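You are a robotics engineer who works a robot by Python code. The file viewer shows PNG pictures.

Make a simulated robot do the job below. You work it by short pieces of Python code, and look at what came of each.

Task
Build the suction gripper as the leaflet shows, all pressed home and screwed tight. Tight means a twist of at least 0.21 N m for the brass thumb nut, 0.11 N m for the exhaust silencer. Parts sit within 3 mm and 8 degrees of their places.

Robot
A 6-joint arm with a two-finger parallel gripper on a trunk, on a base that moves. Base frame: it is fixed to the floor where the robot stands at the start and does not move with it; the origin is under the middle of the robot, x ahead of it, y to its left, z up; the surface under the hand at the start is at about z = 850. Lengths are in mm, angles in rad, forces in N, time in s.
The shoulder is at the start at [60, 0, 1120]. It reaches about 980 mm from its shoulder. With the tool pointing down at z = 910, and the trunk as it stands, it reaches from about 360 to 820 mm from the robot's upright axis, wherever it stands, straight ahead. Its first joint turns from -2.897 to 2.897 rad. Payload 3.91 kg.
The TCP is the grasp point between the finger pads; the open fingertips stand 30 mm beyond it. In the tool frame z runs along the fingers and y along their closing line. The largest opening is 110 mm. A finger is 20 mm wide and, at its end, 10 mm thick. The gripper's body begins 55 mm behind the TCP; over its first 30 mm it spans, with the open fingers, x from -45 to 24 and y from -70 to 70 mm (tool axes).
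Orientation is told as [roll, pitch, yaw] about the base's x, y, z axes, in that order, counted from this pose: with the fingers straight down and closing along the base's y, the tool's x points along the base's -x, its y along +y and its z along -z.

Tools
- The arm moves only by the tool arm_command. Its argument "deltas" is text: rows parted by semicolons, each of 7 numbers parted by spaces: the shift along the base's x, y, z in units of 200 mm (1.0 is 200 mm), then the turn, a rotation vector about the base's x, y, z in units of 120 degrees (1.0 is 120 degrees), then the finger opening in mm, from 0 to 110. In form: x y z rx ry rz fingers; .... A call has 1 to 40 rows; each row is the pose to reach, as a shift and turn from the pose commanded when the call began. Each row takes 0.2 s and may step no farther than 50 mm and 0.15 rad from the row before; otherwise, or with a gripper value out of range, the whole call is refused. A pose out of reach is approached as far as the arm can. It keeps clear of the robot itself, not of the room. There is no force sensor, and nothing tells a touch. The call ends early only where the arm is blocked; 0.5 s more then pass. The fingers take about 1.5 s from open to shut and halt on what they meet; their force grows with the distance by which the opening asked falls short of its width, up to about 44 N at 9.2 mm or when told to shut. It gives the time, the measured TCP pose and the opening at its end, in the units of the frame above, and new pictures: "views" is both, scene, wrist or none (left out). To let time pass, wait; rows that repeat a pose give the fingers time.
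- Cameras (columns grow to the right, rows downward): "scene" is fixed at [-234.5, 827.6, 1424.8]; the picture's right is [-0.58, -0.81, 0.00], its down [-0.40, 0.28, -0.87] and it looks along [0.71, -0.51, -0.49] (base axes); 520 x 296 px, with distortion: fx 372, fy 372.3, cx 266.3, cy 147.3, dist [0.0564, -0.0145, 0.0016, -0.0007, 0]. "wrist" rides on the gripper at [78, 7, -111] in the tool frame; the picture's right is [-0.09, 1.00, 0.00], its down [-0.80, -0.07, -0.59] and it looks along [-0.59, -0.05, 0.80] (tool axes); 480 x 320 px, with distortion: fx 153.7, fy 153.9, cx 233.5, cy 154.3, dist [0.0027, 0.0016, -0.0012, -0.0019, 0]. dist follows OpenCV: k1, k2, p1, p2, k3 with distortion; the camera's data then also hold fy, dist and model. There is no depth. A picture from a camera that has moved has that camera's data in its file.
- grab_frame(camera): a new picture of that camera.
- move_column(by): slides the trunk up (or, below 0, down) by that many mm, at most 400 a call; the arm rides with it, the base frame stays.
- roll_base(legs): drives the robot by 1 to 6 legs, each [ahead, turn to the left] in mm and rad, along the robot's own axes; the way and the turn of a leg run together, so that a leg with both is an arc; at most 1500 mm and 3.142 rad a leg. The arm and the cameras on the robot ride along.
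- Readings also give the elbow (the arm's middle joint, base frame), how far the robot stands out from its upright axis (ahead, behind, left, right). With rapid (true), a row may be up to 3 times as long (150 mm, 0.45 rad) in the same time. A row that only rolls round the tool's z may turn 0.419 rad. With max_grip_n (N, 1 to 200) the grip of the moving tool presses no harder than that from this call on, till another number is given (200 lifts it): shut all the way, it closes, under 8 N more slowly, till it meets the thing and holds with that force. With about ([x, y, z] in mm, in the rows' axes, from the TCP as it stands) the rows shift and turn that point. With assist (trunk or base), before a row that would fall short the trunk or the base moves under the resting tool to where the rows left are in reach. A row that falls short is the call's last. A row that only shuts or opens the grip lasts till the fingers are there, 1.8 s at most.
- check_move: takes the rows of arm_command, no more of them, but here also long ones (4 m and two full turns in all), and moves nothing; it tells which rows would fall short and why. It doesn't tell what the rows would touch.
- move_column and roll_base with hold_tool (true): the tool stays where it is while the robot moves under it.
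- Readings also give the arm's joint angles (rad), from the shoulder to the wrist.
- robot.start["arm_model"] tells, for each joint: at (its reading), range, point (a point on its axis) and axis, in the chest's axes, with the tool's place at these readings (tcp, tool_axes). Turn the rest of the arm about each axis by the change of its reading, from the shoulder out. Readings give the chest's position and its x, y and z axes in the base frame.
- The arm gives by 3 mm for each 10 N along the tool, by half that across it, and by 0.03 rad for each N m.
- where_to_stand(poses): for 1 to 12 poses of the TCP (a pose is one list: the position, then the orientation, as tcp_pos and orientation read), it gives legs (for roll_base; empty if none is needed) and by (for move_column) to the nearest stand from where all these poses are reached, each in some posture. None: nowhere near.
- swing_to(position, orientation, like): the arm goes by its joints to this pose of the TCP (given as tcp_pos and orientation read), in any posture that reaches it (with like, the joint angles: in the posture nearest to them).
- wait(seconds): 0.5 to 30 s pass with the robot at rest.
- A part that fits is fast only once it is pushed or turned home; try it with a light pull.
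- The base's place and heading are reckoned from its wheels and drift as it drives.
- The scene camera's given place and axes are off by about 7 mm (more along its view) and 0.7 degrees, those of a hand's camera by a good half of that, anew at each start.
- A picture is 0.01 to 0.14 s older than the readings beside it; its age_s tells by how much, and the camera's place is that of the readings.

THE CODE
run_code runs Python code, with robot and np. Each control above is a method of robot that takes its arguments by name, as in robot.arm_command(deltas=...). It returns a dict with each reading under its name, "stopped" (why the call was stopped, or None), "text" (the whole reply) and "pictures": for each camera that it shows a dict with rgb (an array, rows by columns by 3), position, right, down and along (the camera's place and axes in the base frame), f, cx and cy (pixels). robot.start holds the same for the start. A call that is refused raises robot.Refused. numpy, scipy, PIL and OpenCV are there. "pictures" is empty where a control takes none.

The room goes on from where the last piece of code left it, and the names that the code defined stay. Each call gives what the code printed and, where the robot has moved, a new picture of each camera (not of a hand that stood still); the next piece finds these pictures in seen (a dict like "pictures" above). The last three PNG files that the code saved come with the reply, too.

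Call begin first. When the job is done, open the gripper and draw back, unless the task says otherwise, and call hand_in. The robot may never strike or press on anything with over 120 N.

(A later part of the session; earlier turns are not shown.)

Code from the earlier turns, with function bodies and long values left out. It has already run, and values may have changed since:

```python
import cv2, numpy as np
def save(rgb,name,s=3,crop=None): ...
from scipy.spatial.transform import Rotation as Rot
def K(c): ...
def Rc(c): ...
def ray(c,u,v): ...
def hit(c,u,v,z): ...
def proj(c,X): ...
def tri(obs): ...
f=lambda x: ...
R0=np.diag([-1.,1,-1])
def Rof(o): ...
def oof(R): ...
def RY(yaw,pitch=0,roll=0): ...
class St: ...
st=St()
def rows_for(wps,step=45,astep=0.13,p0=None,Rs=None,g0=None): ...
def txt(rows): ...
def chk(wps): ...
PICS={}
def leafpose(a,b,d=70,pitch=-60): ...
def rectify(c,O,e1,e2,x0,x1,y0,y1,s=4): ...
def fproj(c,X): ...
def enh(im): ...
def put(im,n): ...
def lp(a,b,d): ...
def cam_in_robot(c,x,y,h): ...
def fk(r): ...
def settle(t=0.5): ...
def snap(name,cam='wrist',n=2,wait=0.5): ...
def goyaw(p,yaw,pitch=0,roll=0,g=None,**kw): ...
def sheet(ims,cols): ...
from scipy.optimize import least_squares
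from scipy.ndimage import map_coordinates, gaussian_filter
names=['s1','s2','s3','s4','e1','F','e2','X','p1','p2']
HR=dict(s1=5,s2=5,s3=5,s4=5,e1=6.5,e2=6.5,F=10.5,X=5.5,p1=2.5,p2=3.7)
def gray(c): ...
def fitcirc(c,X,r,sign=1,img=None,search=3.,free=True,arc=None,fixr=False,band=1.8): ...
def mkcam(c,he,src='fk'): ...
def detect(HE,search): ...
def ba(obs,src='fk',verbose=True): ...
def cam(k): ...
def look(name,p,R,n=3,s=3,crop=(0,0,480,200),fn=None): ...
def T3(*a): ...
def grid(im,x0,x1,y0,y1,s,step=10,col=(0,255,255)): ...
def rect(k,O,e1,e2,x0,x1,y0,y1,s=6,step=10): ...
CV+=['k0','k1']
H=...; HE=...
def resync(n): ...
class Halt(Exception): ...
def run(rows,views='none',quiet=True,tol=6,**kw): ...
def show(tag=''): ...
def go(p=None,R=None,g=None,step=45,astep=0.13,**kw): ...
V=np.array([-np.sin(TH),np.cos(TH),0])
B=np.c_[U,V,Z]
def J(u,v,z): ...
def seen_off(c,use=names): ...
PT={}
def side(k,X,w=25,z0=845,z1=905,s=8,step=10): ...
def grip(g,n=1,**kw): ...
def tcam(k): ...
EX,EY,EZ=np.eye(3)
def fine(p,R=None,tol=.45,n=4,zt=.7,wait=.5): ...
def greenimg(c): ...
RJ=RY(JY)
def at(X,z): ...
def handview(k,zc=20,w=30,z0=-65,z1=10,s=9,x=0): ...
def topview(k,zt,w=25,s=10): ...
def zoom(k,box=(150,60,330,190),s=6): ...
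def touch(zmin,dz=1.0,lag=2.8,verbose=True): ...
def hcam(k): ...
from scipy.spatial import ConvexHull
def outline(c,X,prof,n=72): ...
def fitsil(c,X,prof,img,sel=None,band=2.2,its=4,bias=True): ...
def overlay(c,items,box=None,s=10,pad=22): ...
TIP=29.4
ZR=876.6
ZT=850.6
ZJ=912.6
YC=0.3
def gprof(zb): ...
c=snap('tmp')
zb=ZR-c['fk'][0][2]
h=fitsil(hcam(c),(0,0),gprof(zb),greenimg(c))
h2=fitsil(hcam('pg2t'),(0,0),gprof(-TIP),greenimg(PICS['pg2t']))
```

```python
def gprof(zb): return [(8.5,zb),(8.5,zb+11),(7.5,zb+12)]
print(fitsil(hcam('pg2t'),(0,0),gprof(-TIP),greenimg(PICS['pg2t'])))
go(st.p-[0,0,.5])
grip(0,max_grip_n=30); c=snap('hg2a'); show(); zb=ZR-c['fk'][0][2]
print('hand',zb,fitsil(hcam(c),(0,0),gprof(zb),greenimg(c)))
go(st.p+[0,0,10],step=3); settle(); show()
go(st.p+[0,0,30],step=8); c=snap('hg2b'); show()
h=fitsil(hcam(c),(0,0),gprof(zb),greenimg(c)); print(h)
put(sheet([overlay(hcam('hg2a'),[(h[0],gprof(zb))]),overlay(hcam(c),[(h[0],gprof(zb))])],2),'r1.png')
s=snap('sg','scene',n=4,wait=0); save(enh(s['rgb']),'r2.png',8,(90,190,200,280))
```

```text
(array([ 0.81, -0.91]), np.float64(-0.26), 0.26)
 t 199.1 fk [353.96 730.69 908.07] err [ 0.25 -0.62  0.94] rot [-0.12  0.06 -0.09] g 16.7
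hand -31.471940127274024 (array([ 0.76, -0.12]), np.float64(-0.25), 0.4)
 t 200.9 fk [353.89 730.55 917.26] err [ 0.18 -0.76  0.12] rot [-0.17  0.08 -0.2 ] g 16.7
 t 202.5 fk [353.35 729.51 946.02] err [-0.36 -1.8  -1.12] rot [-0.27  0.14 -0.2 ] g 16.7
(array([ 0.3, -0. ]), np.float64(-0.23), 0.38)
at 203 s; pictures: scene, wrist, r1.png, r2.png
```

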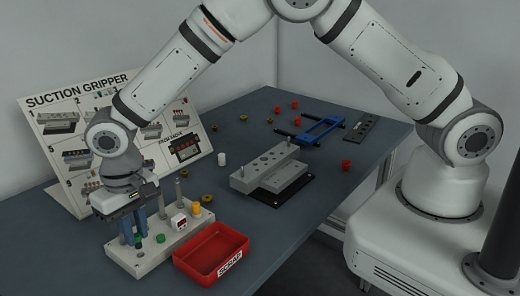

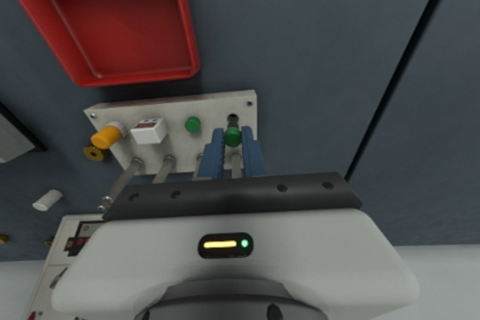

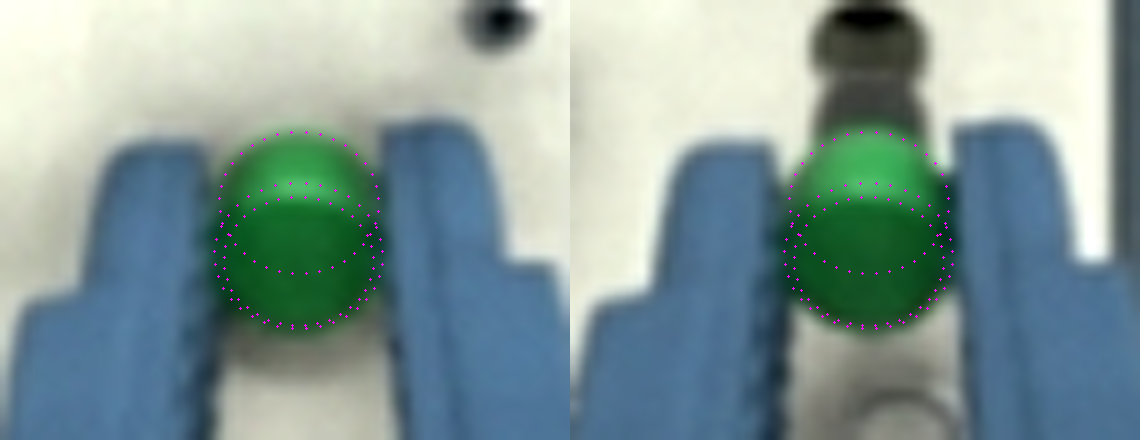

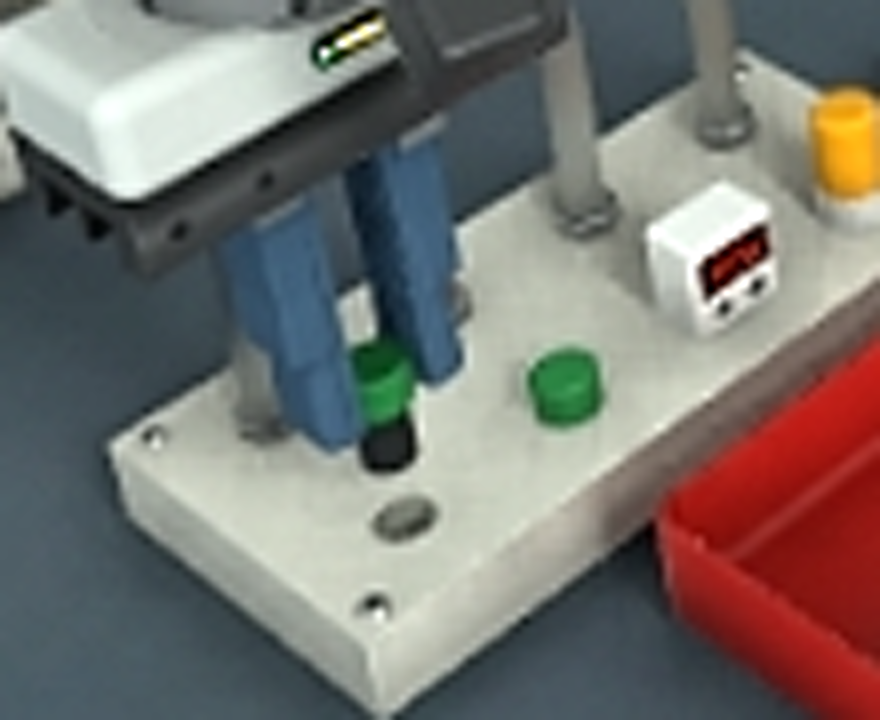

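```python
def handvec(c,X):
    p,R=c['fk']; return R0@R.T@(np.array(X,float)-p)
def align(target,h,z,use,n=5,tol=.35,name='al',ref=None,verbose=True):
    """servo so that hand point h (hand frame xy) is over target, using seen holes"""
    for i in range(n):
        c=snap(name,n=2); off,m=(ref or (lambda cc:seen_off(cc,use)))(cam(name)); p,R=c['fk']
        hw=p+R@R0@np.array(h,float); e=np.array(target)+off-hw; e[2]=0; ez=z-p[2]
        if verbose: print('align',i,'n',m,'off',off[:2]@B[:2,:2],'err',(e@B)[:2],'z',p[2].round(1),'rot',np.degrees(Rot.from_matrix(R@st.R.T).as_rotvec()))
        if np.linalg.norm(e)<tol or i==n-1: break
        go(st.p+e*.85+[0,0,ez*.7 if abs(ez)>1 else 0])
    return e
go(at(st.p,1015),step=30); go(at(H['e2'],1015)); go(at(H['e2'],978),step=20)
hG=np.array([0.3,0.1,zb-22])
e=align(H['e2'],hG,978,['s1','s2','s4','e1','F','X','p1','p2'])
def bprof(zb,L=22): return [(6.7,zb-L),(6.7,zb)]
put(sheet([overlay(hcam('al'),[(hG,gprof(zb)),(hG,bprof(zb))],box=(200,85,265,160))],1),'r1.png')
```

```text
align 0 n 8 off [0.81 0.24] err [0.54 0.21] z 978.6 rot [-0.18 -0.01 -0.08]
align 1 n 8 off [0.68 0.26] err [0.41 0.23] z 978.6 rot [-0.18 -0.01 -0.08]
align 2 n 8 off [ 0.09 -0.06] err [-0.76 -0.19] z 977.6 rot [-0.23  0.09 -0.19]
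align 3 n 8 off [-0.04  0.24] err [0.08 0.27] z 977.7 rot [-0.23  0.09 -0.08]
at 210 s; pictures: scene, wrist, r1.png
```

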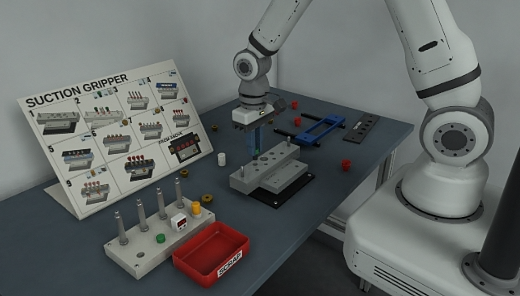

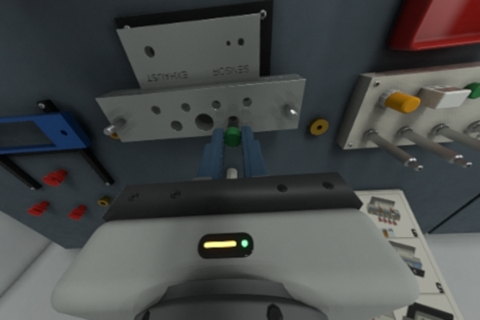

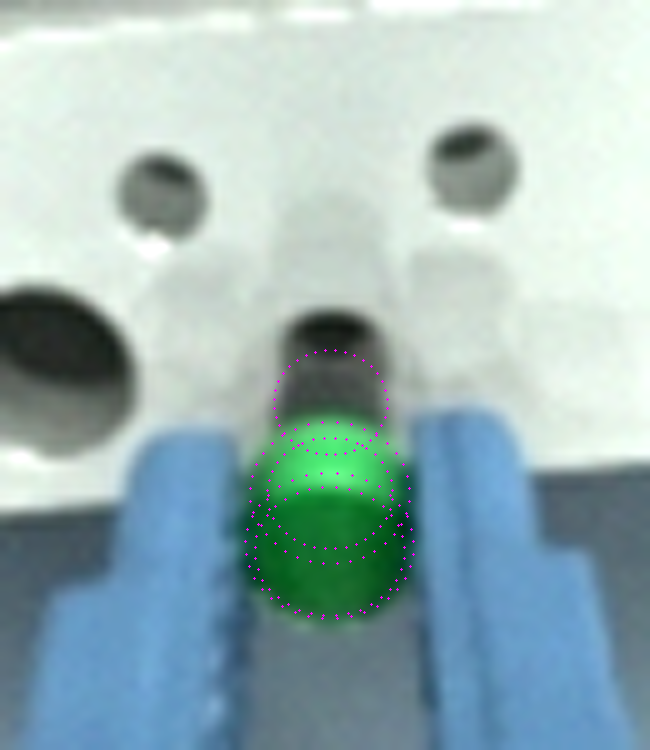

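```python
def push(zend,dz=1.5,lag=4,over=0,verbose=True,xy=None):
    """lower till the joint-angle z is at zend or the arm lags by lag mm"""
    settle(); p0=fk(st.last)[0]; e0=p0[2]-st.p[2]; out=[]
    while True:
        go(st.p-[0,0,dz],tol=25); p=fk(st.last)[0]; l=p[2]-st.p[2]-e0; d=(p-p0)@B
        out.append('%.1f(%.1f|%.1f,%.1f)'%(p[2],l,d[0],d[1]))
        if l>lag or p[2]<zend: break
    settle(); p=fk(st.last)[0]; l=p[2]-st.p[2]-e0
    if verbose: print('push z(lag|du,dv):',' '.join(out),'-> z %.2f lag %.1f g %.1f'%(p[2],l,st.last['grip_width']))
    return p[2],l
go(st.p-[0,0,9],step=5)
e=align(H['e2'],hG,968.5,['s1','s2','s4','e1','F','X','p1','p2'],tol=.4)
z,l=push(940,lag=4)
c=snap('in1'); put(zoom('in1'),'r1.png')
```

```text
align 0 n 8 off [-0.09 -0.14] err [1.01 0.04] z 968.3 rot [-0.23  0.1  -0.19]
align 1 n 8 off [0.03 0.24] err [-0.47  0.14] z 968.1 rot [-0.23  0.1  -0.07]
align 2 n 8 off [0.08 0.21] err [-0.42  0.11] z 968.1 rot [-0.23  0.1  -0.07]
align 3 n 8 off [ 0.06 -0.26] err [0.67 0.71] z 968.1 rot [-0.22  0.1  -0.19]
align 4 n 8 off [ 0.72 -0.01] err [ 0.54 -0.94] z 968.5 rot [-0.17 -0.01 -0.13]
push z(lag|du,dv): 967.7(0.6|-0.3,-0.1) 965.5(-0.1|-0.0,-0.0) 963.7(-0.3|-0.1,-0.0) 962.4(-0.1|0.3,0.1) 961.6(0.5|0.4,0.1) 961.6(2.0|0.6,0.1) 958.7(0.7|0.3,-0.8) 957.8(1.3|0.4,-1.0) 955.9(0.8|0.7,-1.0) 954.8(1.2|0.6,-0.6) 953.9(1.9|0.7,-0.6) 951.7(1.2|0.4,-0.4) 951.1(2.0|1.1,-0.7) 949.8(2.2|1.2,-0.6) 948.0(2.0|1.3,-0.6) 947.8(3.3|1.4,-0.4) 947.4(4.3|1.6,-0.4) -> z 947.35 lag 4.3 g 16.7
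at 225 s; pictures: scene, wrist, r1.png
```

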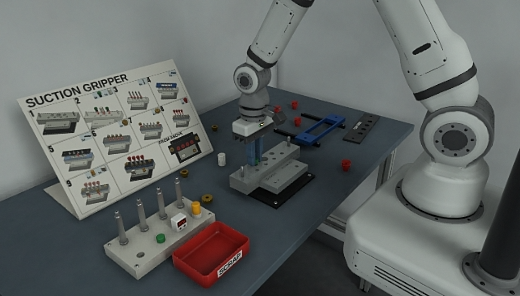

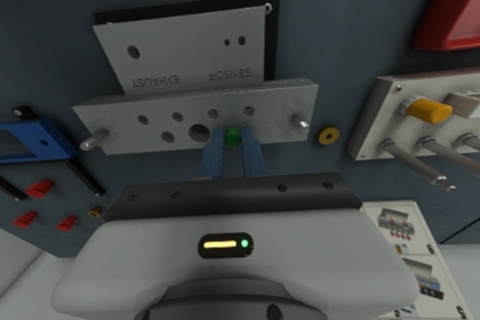

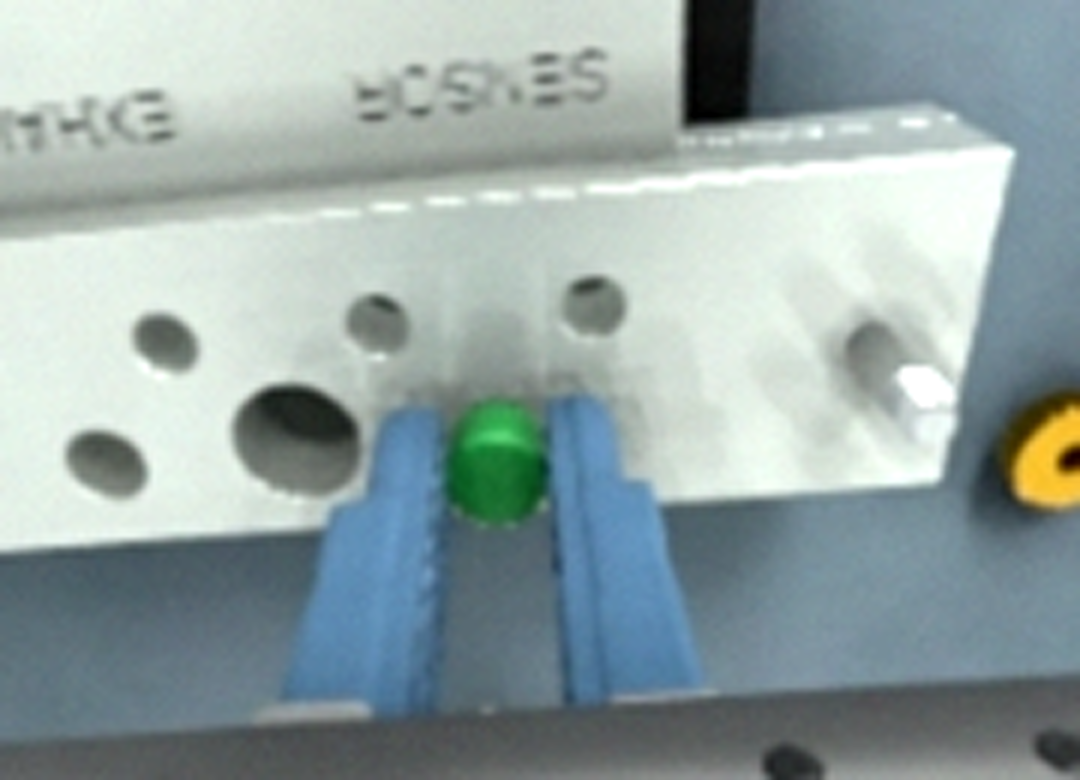

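```python
z,l=push(941,dz=1.2,lag=5)
c=snap('in2'); h=fitsil(hcam(c),(0,0),gprof(zb),greenimg(c)); print(h); show()
put(zoom('in2'),'r1.png')
```

```text
push z(lag|du,dv): 944.3(-1.8|-1.2,-0.2) 944.3(-0.6|-1.0,-0.2) 942.1(-1.6|-1.1,-0.2) 942.1(-0.4|-0.7,-0.1) 942.5(1.2|0.3,0.1) 941.9(1.7|0.4,0.3) 941.7(2.7|-0.1,0.2) 941.7(3.9|-0.1,0.2) 941.2(4.7|-0.0,0.2) 941.2(5.9|0.1,-0.5) -> z 941.44 lag 6.1 g 16.7
(array([0.93, 0.01]), np.float64(-0.28), 0.56)
 t 230.9 fk [461.85 387.84 941.44] err [ 1.41 -0.31  9.94] rot [-0.18 -0.07 -0.14] g 16.7
at 231 s; pictures: scene, wrist, r1.png
```

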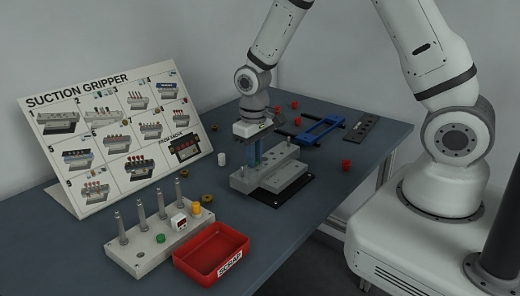

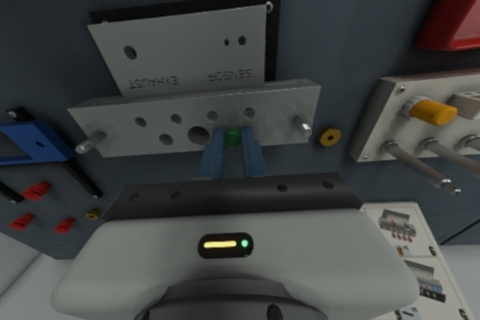

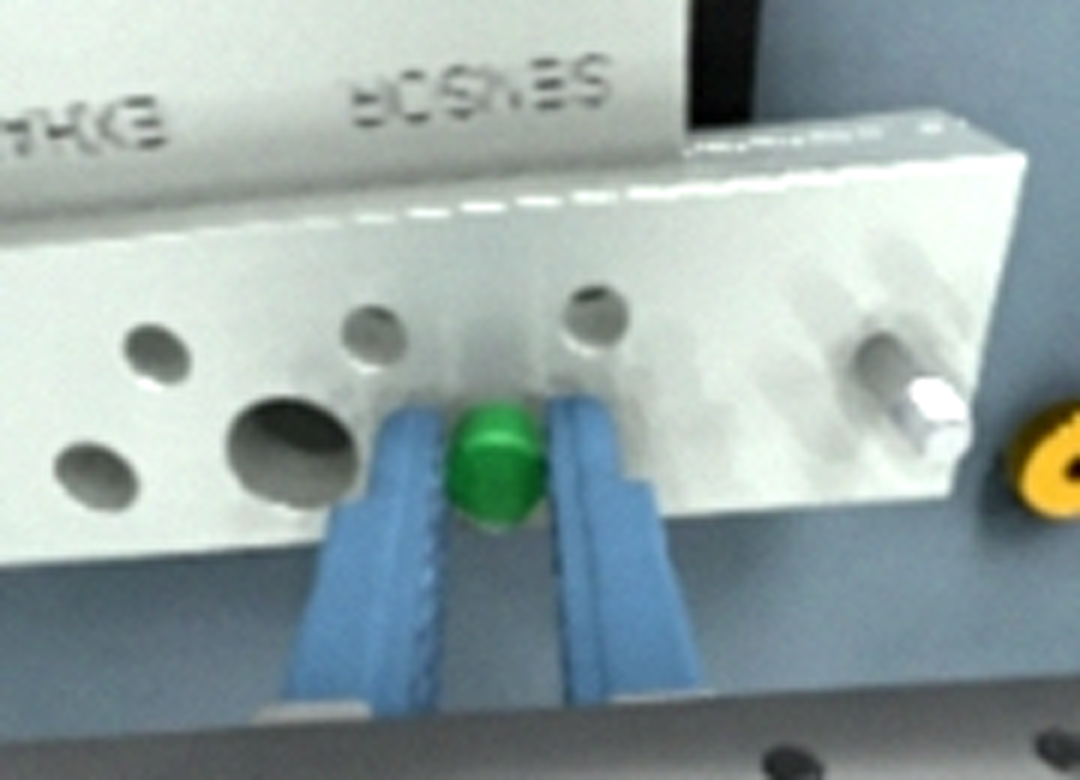

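```python
def pull(n=4,dz=1.2):
    out=[]
    for i in range(n):
        go(st.p+[0,0,dz],tol=25); settle(); out.append('%.1f/%.1f'%(st.p[2],fk(st.last)[0][2]))
    print('pull cmd/fk:',' '.join(out))
def relax(e0=0):
    p=fk(st.last)[0]; go(at(st.p,p[2]-e0),tol=25,step=4); settle()
relax(); show(); pull(4)
relax(); grip(26); go(st.p+[0,0,22],step=8); c=snap('o1')
print(fitsil(cam('o1'),H['e2'],gprof(ZJ),greenimg(c)),H['e2'])
grip(0); fine(at(H['e2'],958)); z,l=push(945,dz=1.2,lag=9); print('head top',z-TIP)
relax(); go(st.p+[0,0,30],step=10); c=snap('o2'); put(sheet([zoom('o1'),zoom('o2')],1),'r1.png')
```

```text
t 232.2 fk [460.48 387.89 942.12] err [ 0.04 -0.26  0.68] rot [-0.26 -0.05 -0.04] g 16.7
pull cmd/fk: 942.6/942.1 943.8/942.6 945.0/942.6 946.2/943.4
(array([460.19, 386.79]), np.float64(-0.18), 0.18) [459.96 386.9  912.6 ]
push z(lag|du,dv): 957.8(0.8|0.2,0.0) 956.5(0.7|-0.3,-0.9) 954.8(0.1|1.5,-0.6) 954.8(1.3|1.9,-0.5) 954.8(2.5|1.9,-0.5) 953.9(2.9|2.0,-0.5) 953.9(4.1|1.9,-0.1) 953.9(5.3|2.0,-0.7) 953.5(6.0|1.8,-0.6) 953.5(7.2|2.0,-0.1) 953.5(8.4|2.0,-0.3) 953.5(9.6|2.4,-0.2) -> z 953.69 lag 9.8 g 0.9
head top 924.2886170322187
at 255 s; pictures: scene, wrist, r1.png
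```

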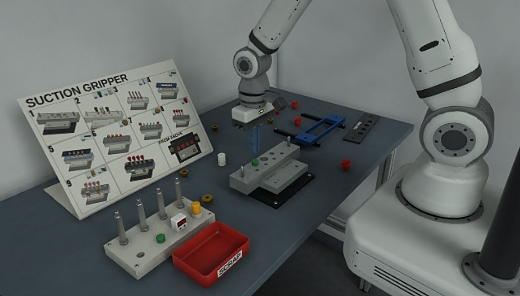

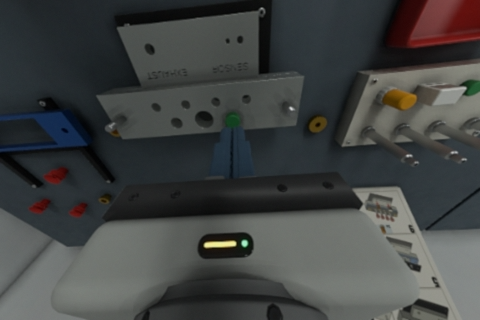

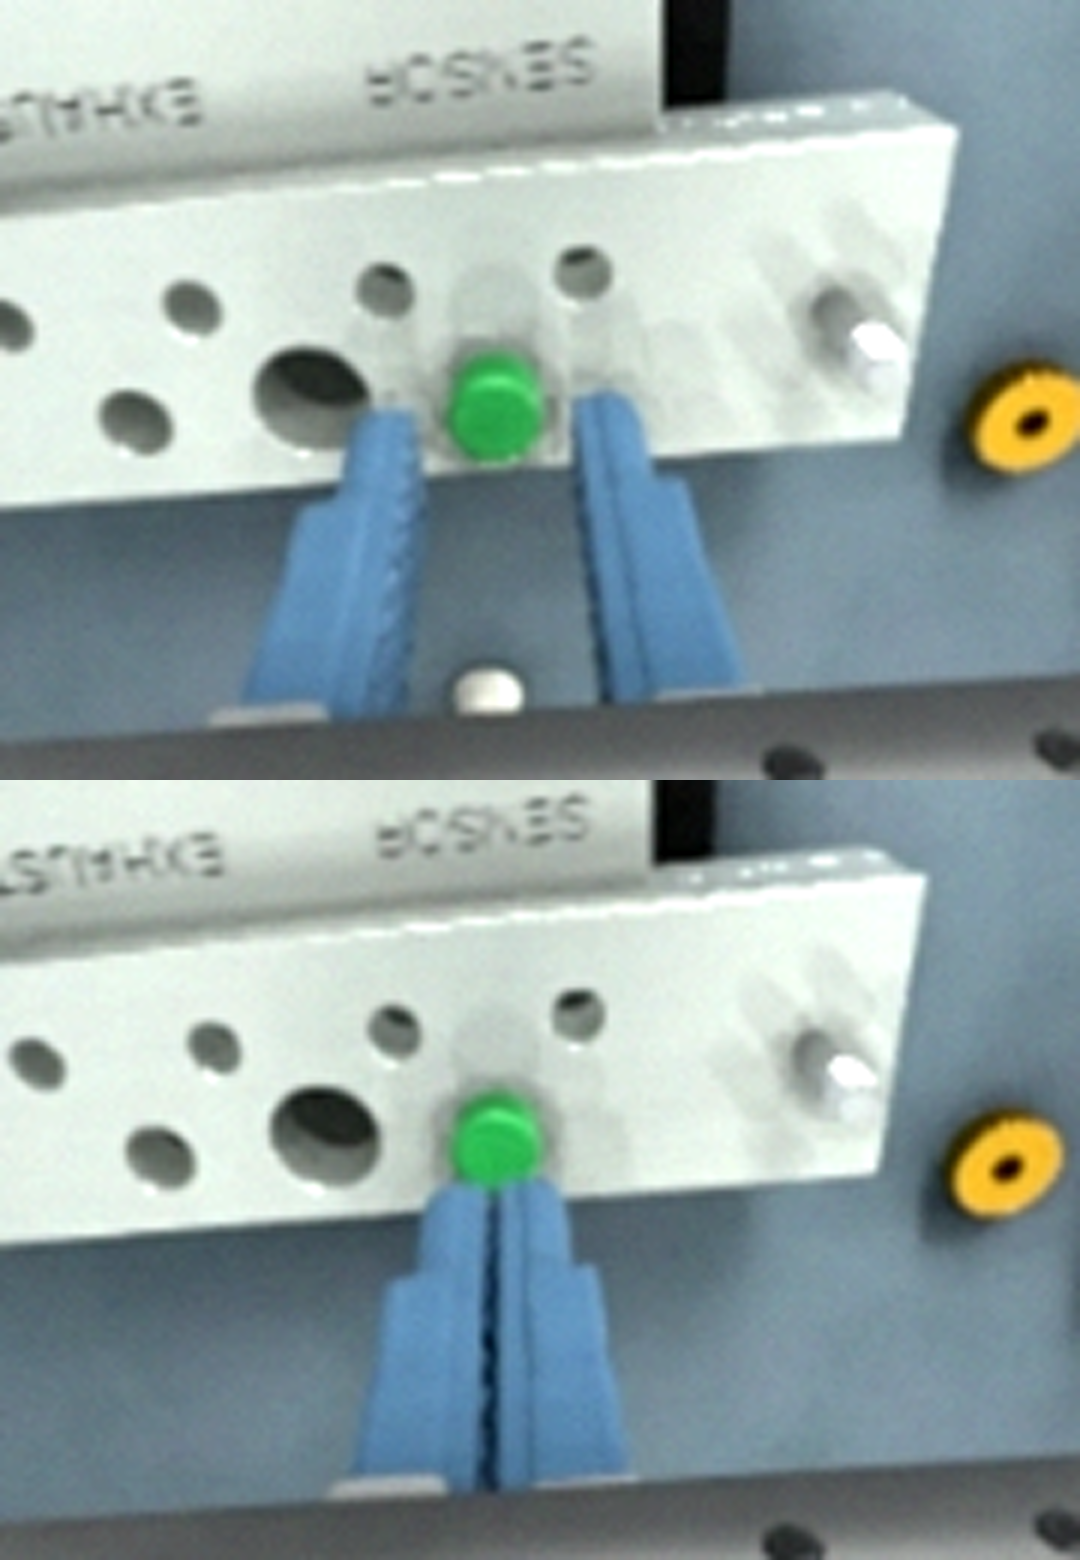

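```python
def centre(meas,n=4,tol=.45,z=None,verbose=True):
    """meas(c) gives the part's xy in the hand frame; servo to (0,YC)"""
    for i in range(n):
        c=snap('ce',n=2); h=np.array(meas(c)); p,R=c['fk']; e=np.array([h[0],h[1]-YC,0])
        if verbose: print('centre',i,h,'z',p[2].round(1))
        ez=0 if z is None else z-p[2]
        if (np.linalg.norm(e)<tol and abs(ez)<.8) or i==n-1: break
        if np.linalg.norm(e)>6: raise Halt('large offset')
        d=R@R0@e; d[2]=ez; go(st.p+d*.8)
    return h,c
go(at(st.p,1015),g=32); go(at(PT['g1'],1015)); go(at(PT['g1']+[.8,0,0],925),step=30)
mg=lambda c: fitsil(hcam(c),(0,0),gprof(ZR-c['fk'][0][2]),greenimg(c))[0]
centre(mg,n=2,tol=.8); go(st.p-[0,0,17],step=9); h,c=centre(mg,z=907.2)
grip(0,max_grip_n=30); c=snap('hg1a'); show(); zb=ZR-c['fk'][0][2]
go(st.p+[0,0,10],step=3); go(st.p+[0,0,30],step=8); c=snap('hg1b'); show()
h=fitsil(hcam(c),(0,0),gprof(zb),greenimg(c)); print(h,zb)
hG=np.array([h[0][0],YC-.1,zb-18])
go(at(st.p,1015),step=30); go(at(H['e1'],1015)); go(at(H['e1'],975),step=20); go(at(H['e1'],967),step=4)
e=align(H['e1'],hG,967,['s1','s2','s3','s4','F','X','p1','p2'],tol=.45)
put(sheet([overlay(hcam('al'),[(hG,gprof(zb)),(hG,bprof(zb,18))],box=(200,85,265,160))],1),'r1.png')
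```

```text
centre 0 [-0.64  0.8 ] z 922.5
centre 1 [-0.74  0.71] z 922.5
centre 0 [-0.78  0.76] z 906.3
centre 1 [-0.68 -0.16] z 906.3
centre 2 [0.21 0.47] z 907.6
 t 264.5 fk [368.79 681.06 908.12] err [ 1.2  -0.82 -1.26] rot [-0.03  0.1   0.17] g 16.7
 t 267.3 fk [367.41 681.05 948.98] err [-0.18 -0.83 -0.39] rot [0.02 0.07 0.23] g 16.7
(array([-0.31,  0.11]), np.float64(-0.48), 0.41) -31.51594699188047
align 0 n 8 off [-0.3   0.08] err [0.64 1.28] z 966.5 rot [-0.04  0.13  0.32]
align 1 n 8 off [0.23 0.19] err [-0.05 -0.32] z 966.4 rot [-0.02  0.07  0.32]
at 274 s; pictures: scene, wrist, r1.png
```

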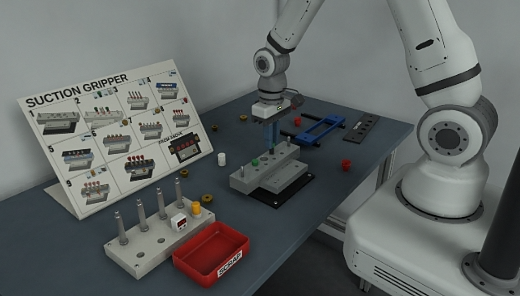

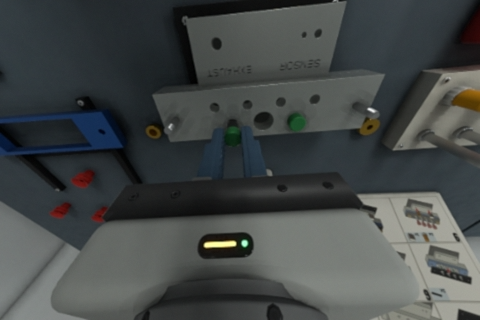

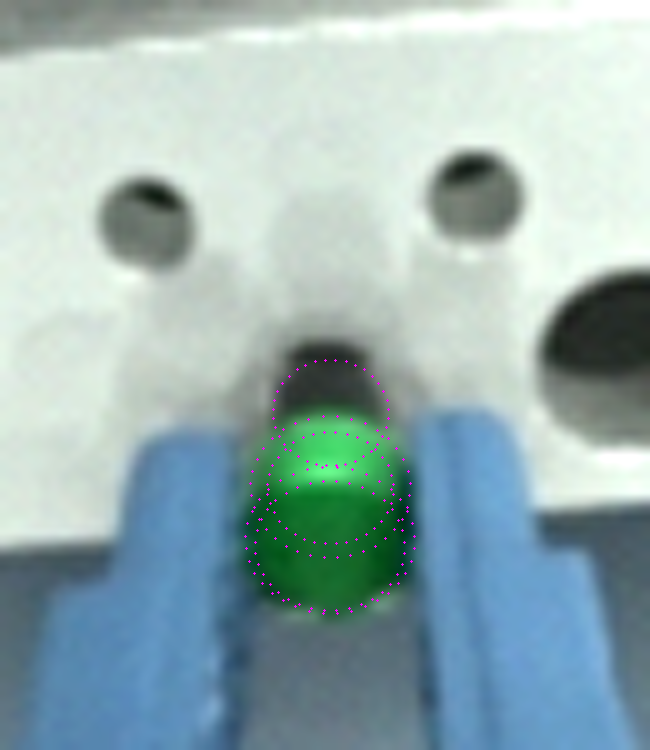

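```python
z,l=push(943.3,lag=7)
if z>945: raise Halt('not seated')
z,l=push(940,dz=1.2,lag=2.5)
relax(); show(); pull(4)
relax(); grip(26); go(st.p+[0,0,20],step=8)
grip(0); fine(at(H['e1'],958)); z,l=push(945,dz=1.5,lag=8); print('head top',z-TIP)
relax(); go(st.p+[0,0,30],step=10); c=snap('o2'); put(zoom('o2'),'r1.png')
print(fitsil(cam('o2'),H['e1'],gprof(ZJ),greenimg(c)),H['e1'])
```

```text
push z(lag|du,dv): 965.5(0.6|0.3,0.0) 964.2(0.8|0.7,0.0) 962.0(0.2|-0.4,-0.0) 960.8(0.4|-0.0,-0.0) 959.0(0.2|-0.5,-0.0) 958.0(0.6|-0.5,-0.0) 957.3(1.5|0.6,-0.1) 955.8(1.4|0.2,-0.2) 953.9(1.0|-0.2,-0.1) 952.6(1.2|0.4,-0.6) 951.1(1.2|-0.5,-0.0) 950.2(1.8|-0.0,-0.0) 949.3(2.5|0.1,0.0) 948.9(3.6|0.1,0.0) 947.2(3.3|0.6,0.0) 945.9(3.5|0.3,0.0) 943.3(2.5|0.1,-0.4) 943.3(4.0|0.1,-0.6) 943.7(5.9|1.1,0.2) 943.3(7.0|0.5,0.0) 943.3(8.5|0.7,0.0) -> z 943.33 lag 8.5 g 16.7
push z(lag|du,dv): 943.3(1.2|0.4,0.0) 942.0(1.1|0.7,0.0) 941.2(1.4|0.5,0.0) 941.6(3.1|1.4,0.0) -> z 941.59 lag 3.1 g 16.7
 t 290.0 fk [481.82 317.98 942.28] err [ 0.11 -1.37  0.69] rot [ 0.11 -0.07  0.34] g 16.7
pull cmd/fk: 942.8/942.1 944.0/942.5 945.2/942.9 946.4/943.3
push z(lag|du,dv): 956.7(0.2|-0.1,0.9) 955.4(0.4|-0.4,1.3) 954.5(1.1|-0.7,1.3) 954.5(2.6|-0.7,1.1) 954.1(3.6|-0.3,1.1) 954.1(5.1|-0.3,1.1) 953.7(6.2|0.8,1.1) 953.7(7.7|0.8,1.1) 953.7(9.2|1.2,1.1) -> z 953.65 lag 9.2 g 0.1
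head top 924.2516178975785
(array([481.5 , 319.18]), np.float64(-0.71), 0.67) [481.52 318.15 912.74]
at 308 s; pictures: scene, wrist, r1.png
```

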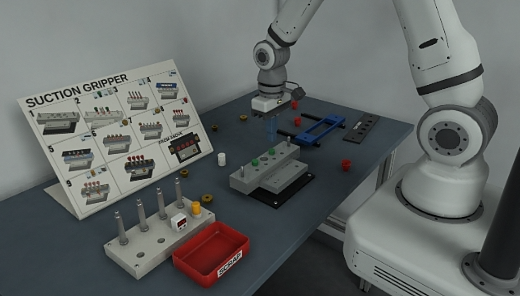

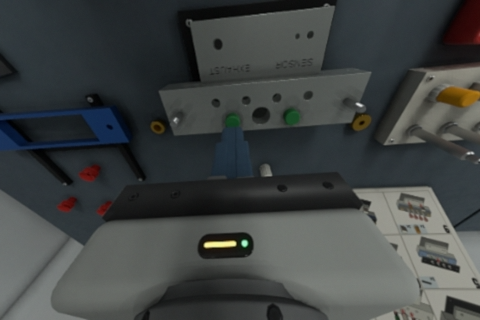

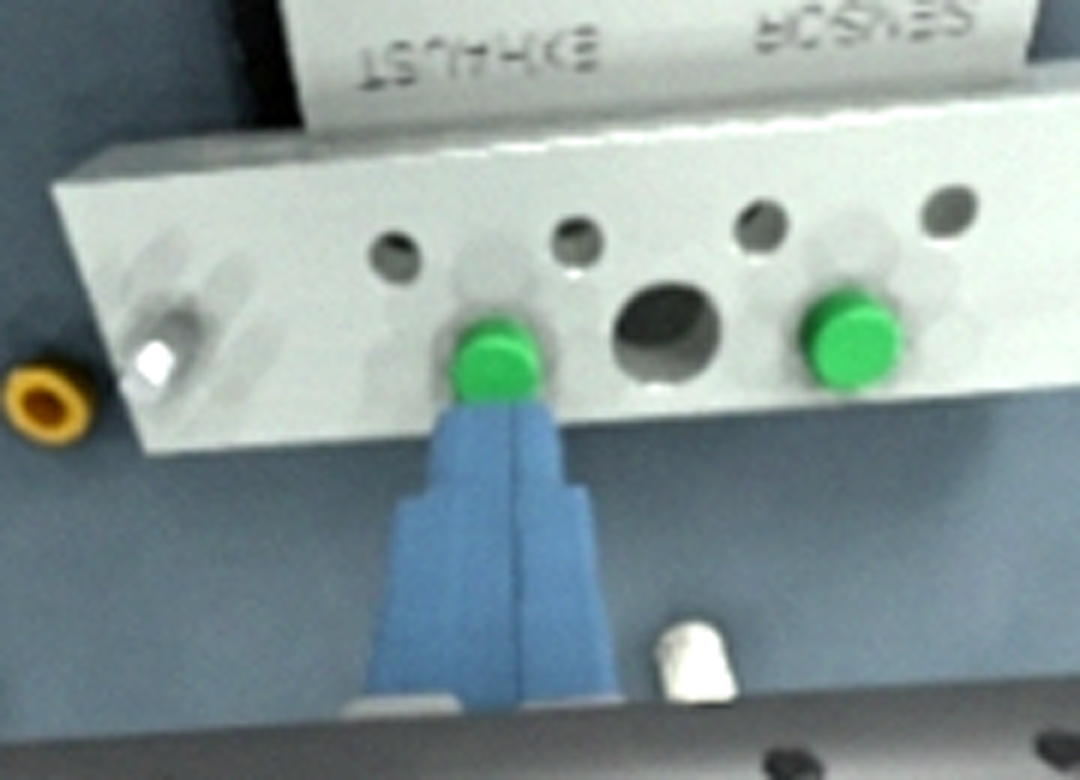

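```python
go(at(st.p,1000)); 
pt=PT['filt']-50*V
go(at(pt,1000)); go(at(pt,890),step=30); fine(at(pt,884)); z=touch(874); print('table',z-TIP); relax()
go(at(st.p,935),step=20,g=40); go(at(PT['filt'],935)); c=snap('f1',n=3)
def fprof(zb,h=32,r=11): return [(r,zb),(r,zb+h)]
for k in('m0','m3','k0','ot','og1','f1'): print(k,fitsil(cam(k),PT['filt'],fprof(ZT),gray(PICS[k])))
X=fitsil(cam('f1'),PT['filt'],fprof(ZT),gray(PICS['f1']))[0]
put(sheet([overlay(cam(k),[(X,fprof(ZT))]) for k in('f1','m0','m3','ot')],2),'r1.png')
```

```text
touch [(884.4, 883.9), (883.4, 882.2), (882.4, 881.0), (881.4, 880.4), (880.4, 880.4), (879.4, 880.4), (878.4, 879.3), (877.4, 880.4)] -> 879.94 lag 4.0
table 850.5446695497365
m0 (array([600.63, 413.78]), np.float64(0.07), 0.09)
m3 (array([600.03, 416.8 ]), np.float64(0.2), 0.13)
k0 (array([600.68, 411.87]), np.float64(0.11), 0.1)
ot (array([600.86, 412.19]), np.float64(0.13), 0.12)
og1 (array([600.65, 412.4 ]), np.float64(0.05), 0.14)
f1 (array([600.41, 414.24]), np.float64(0.11), 0.13)
at 322 s; pictures: scene, wrist, r1.png
```

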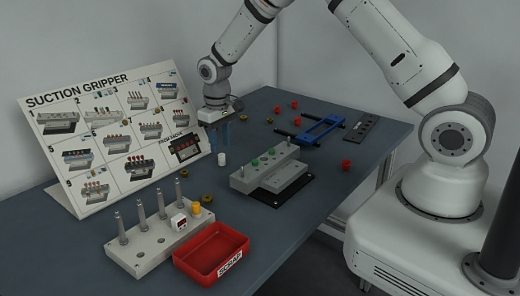

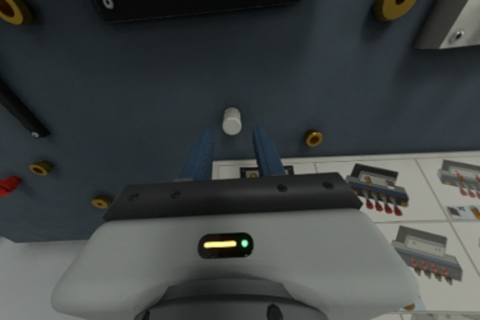

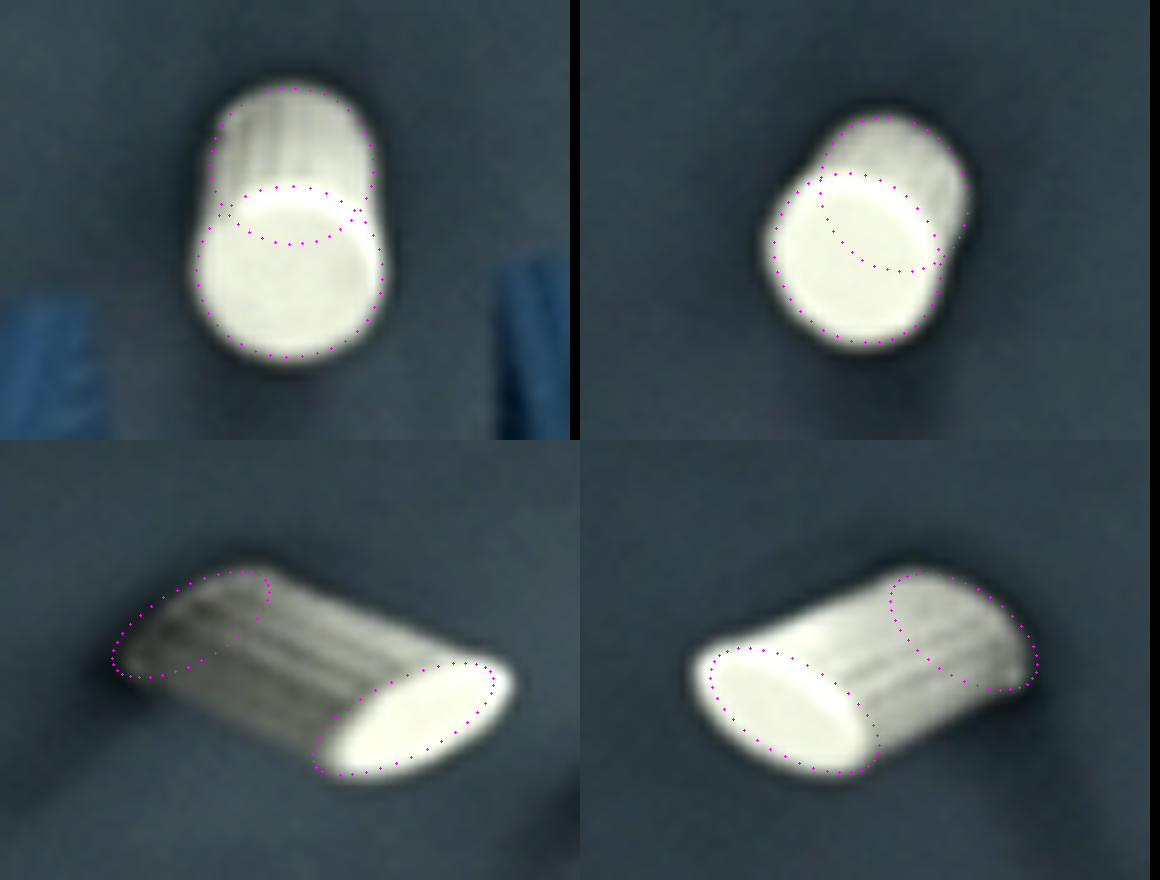

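```python
CV2=CV+['m5','m3','g60','touch','j0']
CV2=list(dict.fromkeys(CV2))
def detect2(keys):
    obs=[]
    for k in keys:
        c=cam(k)
        for n in names:
            u,v=fproj(c,H[n])[0]
            if not(10<u<470 and 12<v<160): continue
            Xc,r,rms,q=fitcirc(c,H[n],HR[n],search=3.5)
            if rms<.4 and q>3 and abs(r-HR[n])<.7 and (v<122 or u>330 or u<120): obs.append((k,n,fproj(c,Xc)[0],r,rms))
    return obs
HR.update(s1=5.03,s2=5.03,s3=5.03,s4=5.03,e1=6.97,e2=6.97,F=11.3,X=4.75)
obs2=detect2(CV2); print(len(obs2))
def fkq(q,dq=0):
    r={'joint angles':np.array(q)+dq}; return fk(r)
def ba2(obs,intr,joff):
    keys=sorted(set(o[0] for o in obs)); idx={k:[i for i,o in enumerate(obs) if o[0]==k] for k in keys}; JI=[0,1,3,4,5,6]
    # joint Jacobians by differences
    Jc={}
    for k in keys:
        q=PICS[k]['r']['joint angles']; p,R=fkq(q); L=[]
        for j in JI:
            dq=np.zeros(7);dq[j]=1e-3; p2,R2=fkq(q,dq); L.append(np.r_[p2-p,Rot.from_matrix(R2@R.T).as_rotvec()])
        Jc[k]=(p,R,np.array(L).T)
    UV=np.array([o[2] for o in obs]); ni=np.array([names.index(o[1]) for o in obs]); H0=np.array([H[n] for n in names])
    def res(x):
        he=(HE[0]+x[:3],HE[1]@Rot.from_rotvec(x[3:6]/100).as_matrix()); Hh=H0+x[6:36].reshape(-1,3); it=x[36:41]*intr; jo=x[41:47]*joff; out=np.zeros_like(UV)
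        for a,k in enumerate(keys):
            p,R,Jm=Jc[k]; d=Jm@(x[47+6*a:53+6*a]+jo); c=mkcam(PICS[k],he,(p+d[:3],Rot.from_rotvec(d[3:]).as_matrix()@R))
            c['f']=c['f']+it[0];c['fy']=c['fy']+it[0]+it[4];c['cx']=c['cx']+it[1];c['cy']=c['cy']+it[2];c['dist']=c['dist']+np.array([it[3]/100,0,0,0,0])
            out[idx[k]]=fproj(c,Hh[ni[idx[k]]])
        return np.r_[((out-UV)/.08).ravel(),x[47:]/.55,x[36:41]/2,x[41:47]/2]
    s=least_squares(res,np.zeros(47+6*len(keys)),loss='soft_l1',f_scale=2)
    n=2*len(obs); print('cost',round(s.cost,1),'px',(s.fun[:n].std()*.08).round(3),'jn',s.x[47:].std().round(2),'he',HE[0]+s.x[:3],np.degrees(s.x[3:6]/100),'intr',s.x[36:41],'joff',s.x[41:47],'dH',s.x[6:36].reshape(-1,3).mean(0))
    return s
s00=ba2(obs2,0,0); s10=ba2(obs2,1,0); s11=ba2(obs2,1,1)
```

```text
281
cost 215.3 px 0.064 jn 0.42 he [  79.69    8.03 -112.84] [-0.14 -0.06 -0.  ] intr [ 0. -0. -0.  0. -0.] joff [-0.  0. -0. -0. -0.  0.] dH [-0.01 -0.02 -0.06]
cost 182.7 px 0.057 jn 0.41 he [  79.64    7.71 -112.48] [-0.02 -0.1  -0.03] intr [-0.12 -0.42 -0.5  -0.01 -0.1 ] joff [-0.  0.  0.  0.  0. -0.] dH [-0.01  0.   -0.03]
cost 181.4 px 0.057 jn 0.41 he [  79.7     7.71 -112.77] [-0.04 -0.09 -0.03] intr [-0.06 -0.41 -0.44 -0.   -0.1 ] joff [ 0.   -0.85 -0.18 -0.01  0.76 -0.  ] dH [0.08 0.04 0.58]
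at 322 s; pictures: none, as the robot has not moved
```

```python
x=s00.x; HE=(HE[0]+x[:3],HE[1]@Rot.from_rotvec(x[3:6]/100).as_matrix())
for i,n in enumerate(names): H[n]=H[n]+x[6+3*i:9+3*i]
O=np.mean([H[n] for n in names[:4]],0); print(O,[((H[n]-O)@B).round(2).tolist() for n in names])
for k in('hg2b','hg1b'): print(fitsil(hcam(k),(0,0),gprof(-31.5),greenimg(PICS[k])))
mf=lambda c: fitsil(hcam(c),(0,0),fprof(ZT-c['fk'][0][2]),gray(c))[0]
go(at([600.5,414.1],925)); centre(mf,n=2,tol=.8); go(st.p-[0,0,22],step=9); h,c=centre(mf,z=902)
grip(0,max_grip_n=20); c=snap('hfa'); show(); zb=ZT-c['fk'][0][2]
go(st.p+[0,0,10],step=4); go(st.p+[0,0,30],step=12); c=snap('hfb'); show()
h=fitsil(hcam(c),(0,0),fprof(zb),gray(c)); print(h,zb)
put(sheet([overlay(hcam(k),[(h[0],fprof(zb))]) for k in('hfa','hfb')],2),'r1.png')
```

```text
[449.69 345.97 912.5 ] [[-0.0, -53.93, 0.12], [-0.04, -18.01, 0.08], [0.01, 17.97, -0.07], [0.03, 53.96, -0.13], [21.96, -36.03, 0.2], [20.47, -0.03, 0.04], [21.98, 35.92, 0.05], [-55.9, -44.91, -15.95], [-55.89, 37.95, -16.06], [-55.87, 51.0, -16.18]]
(array([0.01, 0.08]), np.float64(-0.26), 0.38)
(array([-0.62,  0.19]), np.float64(-0.51), 0.41)
centre 0 [-1.1   0.85] z 924.1
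centre 1 [-0.58 -0.02] z 924.1
centre 0 [-0.77  0.03] z 902.3
centre 1 [0.   0.68] z 902.3
 t 329.1 fk [599.27 413.52 902.32] err [ 0.26 -0.34 -0.46] rot [-0.15  0.08  0.28] g 20.6
 t 331.5 fk [598.58 413.81 942.18] err [-0.43 -0.05 -0.61] rot [-0.14  0.02  0.21] g 20.6
(array([-0.13,  0.27]), np.float64(-0.04), 0.34) -51.72171469864168
at 331 s; pictures: scene, wrist, r1.png
```

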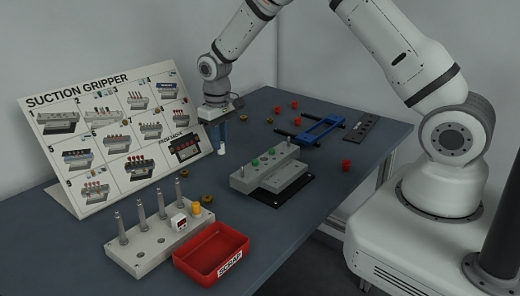

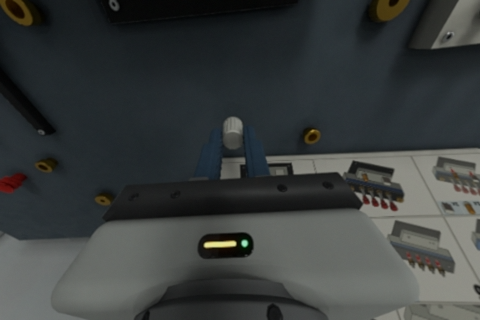

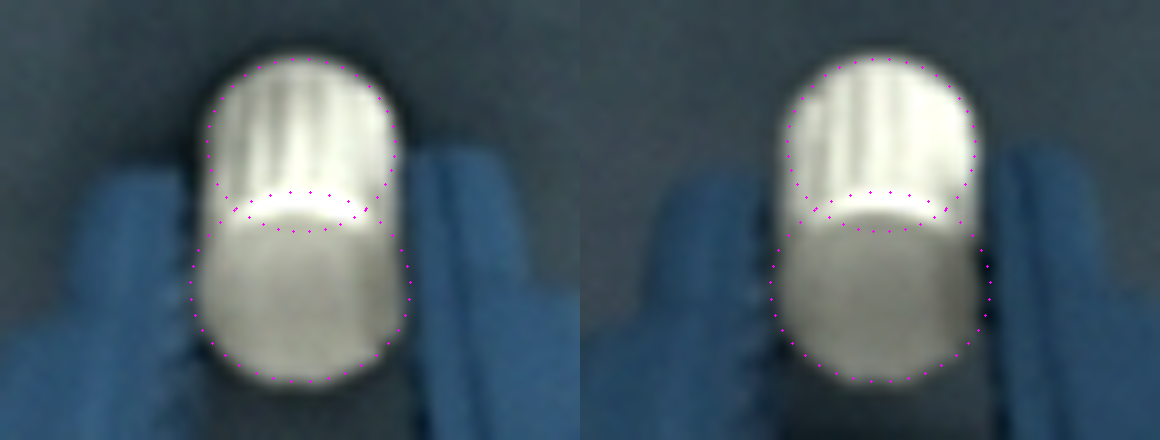

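```python
hF=np.array([-0.1,0.25,zb])
go(at(st.p,1010),step=30); go(at(H['F'],1010)); go(at(H['F'],978),step=20); go(at(H['F'],968.5),step=4)
e=align(H['F'],hF,968.5,['s1','s2','s3','s4','X','p1','p2'],tol=.45)
a=overlay(hcam('al'),[(hF,fprof(zb))],box=(200,85,265,160))
z,l=push(942.5,lag=4.5)
c=snap('in1'); put(sheet([a,zoom('in1')],2),'r1.png'); print(fitsil(hcam(c),(0,0),fprof(zb),gray(c)))
```

```text
align 0 n 7 off [-0.01  0.19] err [0.66 0.95] z 968.1 rot [-0.14  0.09  0.17]
align 1 n 7 off [-0.42 -0.04] err [-0.4   0.23] z 967.7 rot [-0.14  0.09  0.23]
align 2 n 7 off [-0.41 -0.02] err [-0.39  0.26] z 967.7 rot [-0.14  0.09  0.23]
align 3 n 7 off [-0.05 -0.01] err [ 0.14 -0.58] z 968.5 rot [-0.14  0.09  0.23]
align 4 n 7 off [-0.61  0.52] err [0.73 0.05] z 967.8 rot [-0.16  0.14  0.23]
push z(lag|du,dv): 967.2(0.9|1.4,0.1) 965.5(0.7|1.4,0.1) 964.0(0.6|0.9,0.1) 962.7(0.8|1.4,0.1) 961.4(1.0|1.2,-0.6) 958.8(-0.0|1.5,-0.7) 957.9(0.6|0.9,-0.7) 956.6(0.8|0.8,-0.1) 954.5(0.2|1.0,0.1) 953.6(0.8|1.3,-0.6) 952.4(1.0|0.8,-0.7) 950.2(0.4|0.6,-1.1) 948.9(0.6|0.9,-0.8) 948.1(1.2|0.9,-1.1) 945.9(0.6|1.1,-0.7) 943.8(-0.1|1.0,-0.7) 942.1(-0.3|0.5,-0.1) -> z 942.49 lag 0.2 g 20.6
(array([1.44, 0.05]), np.float64(-0.99), 0.37)
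at 350 s; pictures: scene, wrist
```

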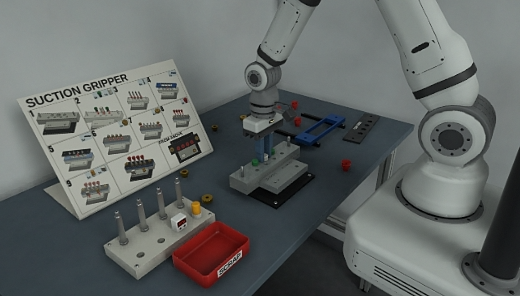

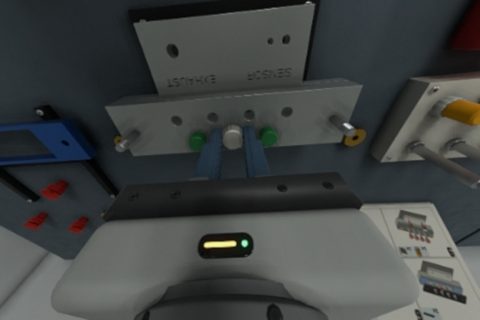

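```python
grip(27); go(st.p+[0,0,22],step=8); c=snap('o1')
grip(0); fine(at(H['F'],957)); z,l=push(940,dz=1.5,lag=7); print('filter top',z-TIP)
relax(); go(st.p+[0,0,35],step=10,g=40); c=snap('o2'); put(sheet([zoom('o1',s=5),zoom('o2',s=5)],1),'r1.png')
```

```text
push z(lag|du,dv): 955.4(-0.2|0.2,0.0) 954.1(-0.0|0.3,0.0) 954.5(1.9|1.3,0.1) 954.1(3.0|1.1,0.3) 953.7(4.1|1.3,0.3) 953.7(5.6|1.3,0.3) 953.7(7.1|1.8,0.4) -> z 953.87 lag 7.3 g 0.0
filter top 924.4683665861478
at 364 s; pictures: scene, wrist, r1.png
```

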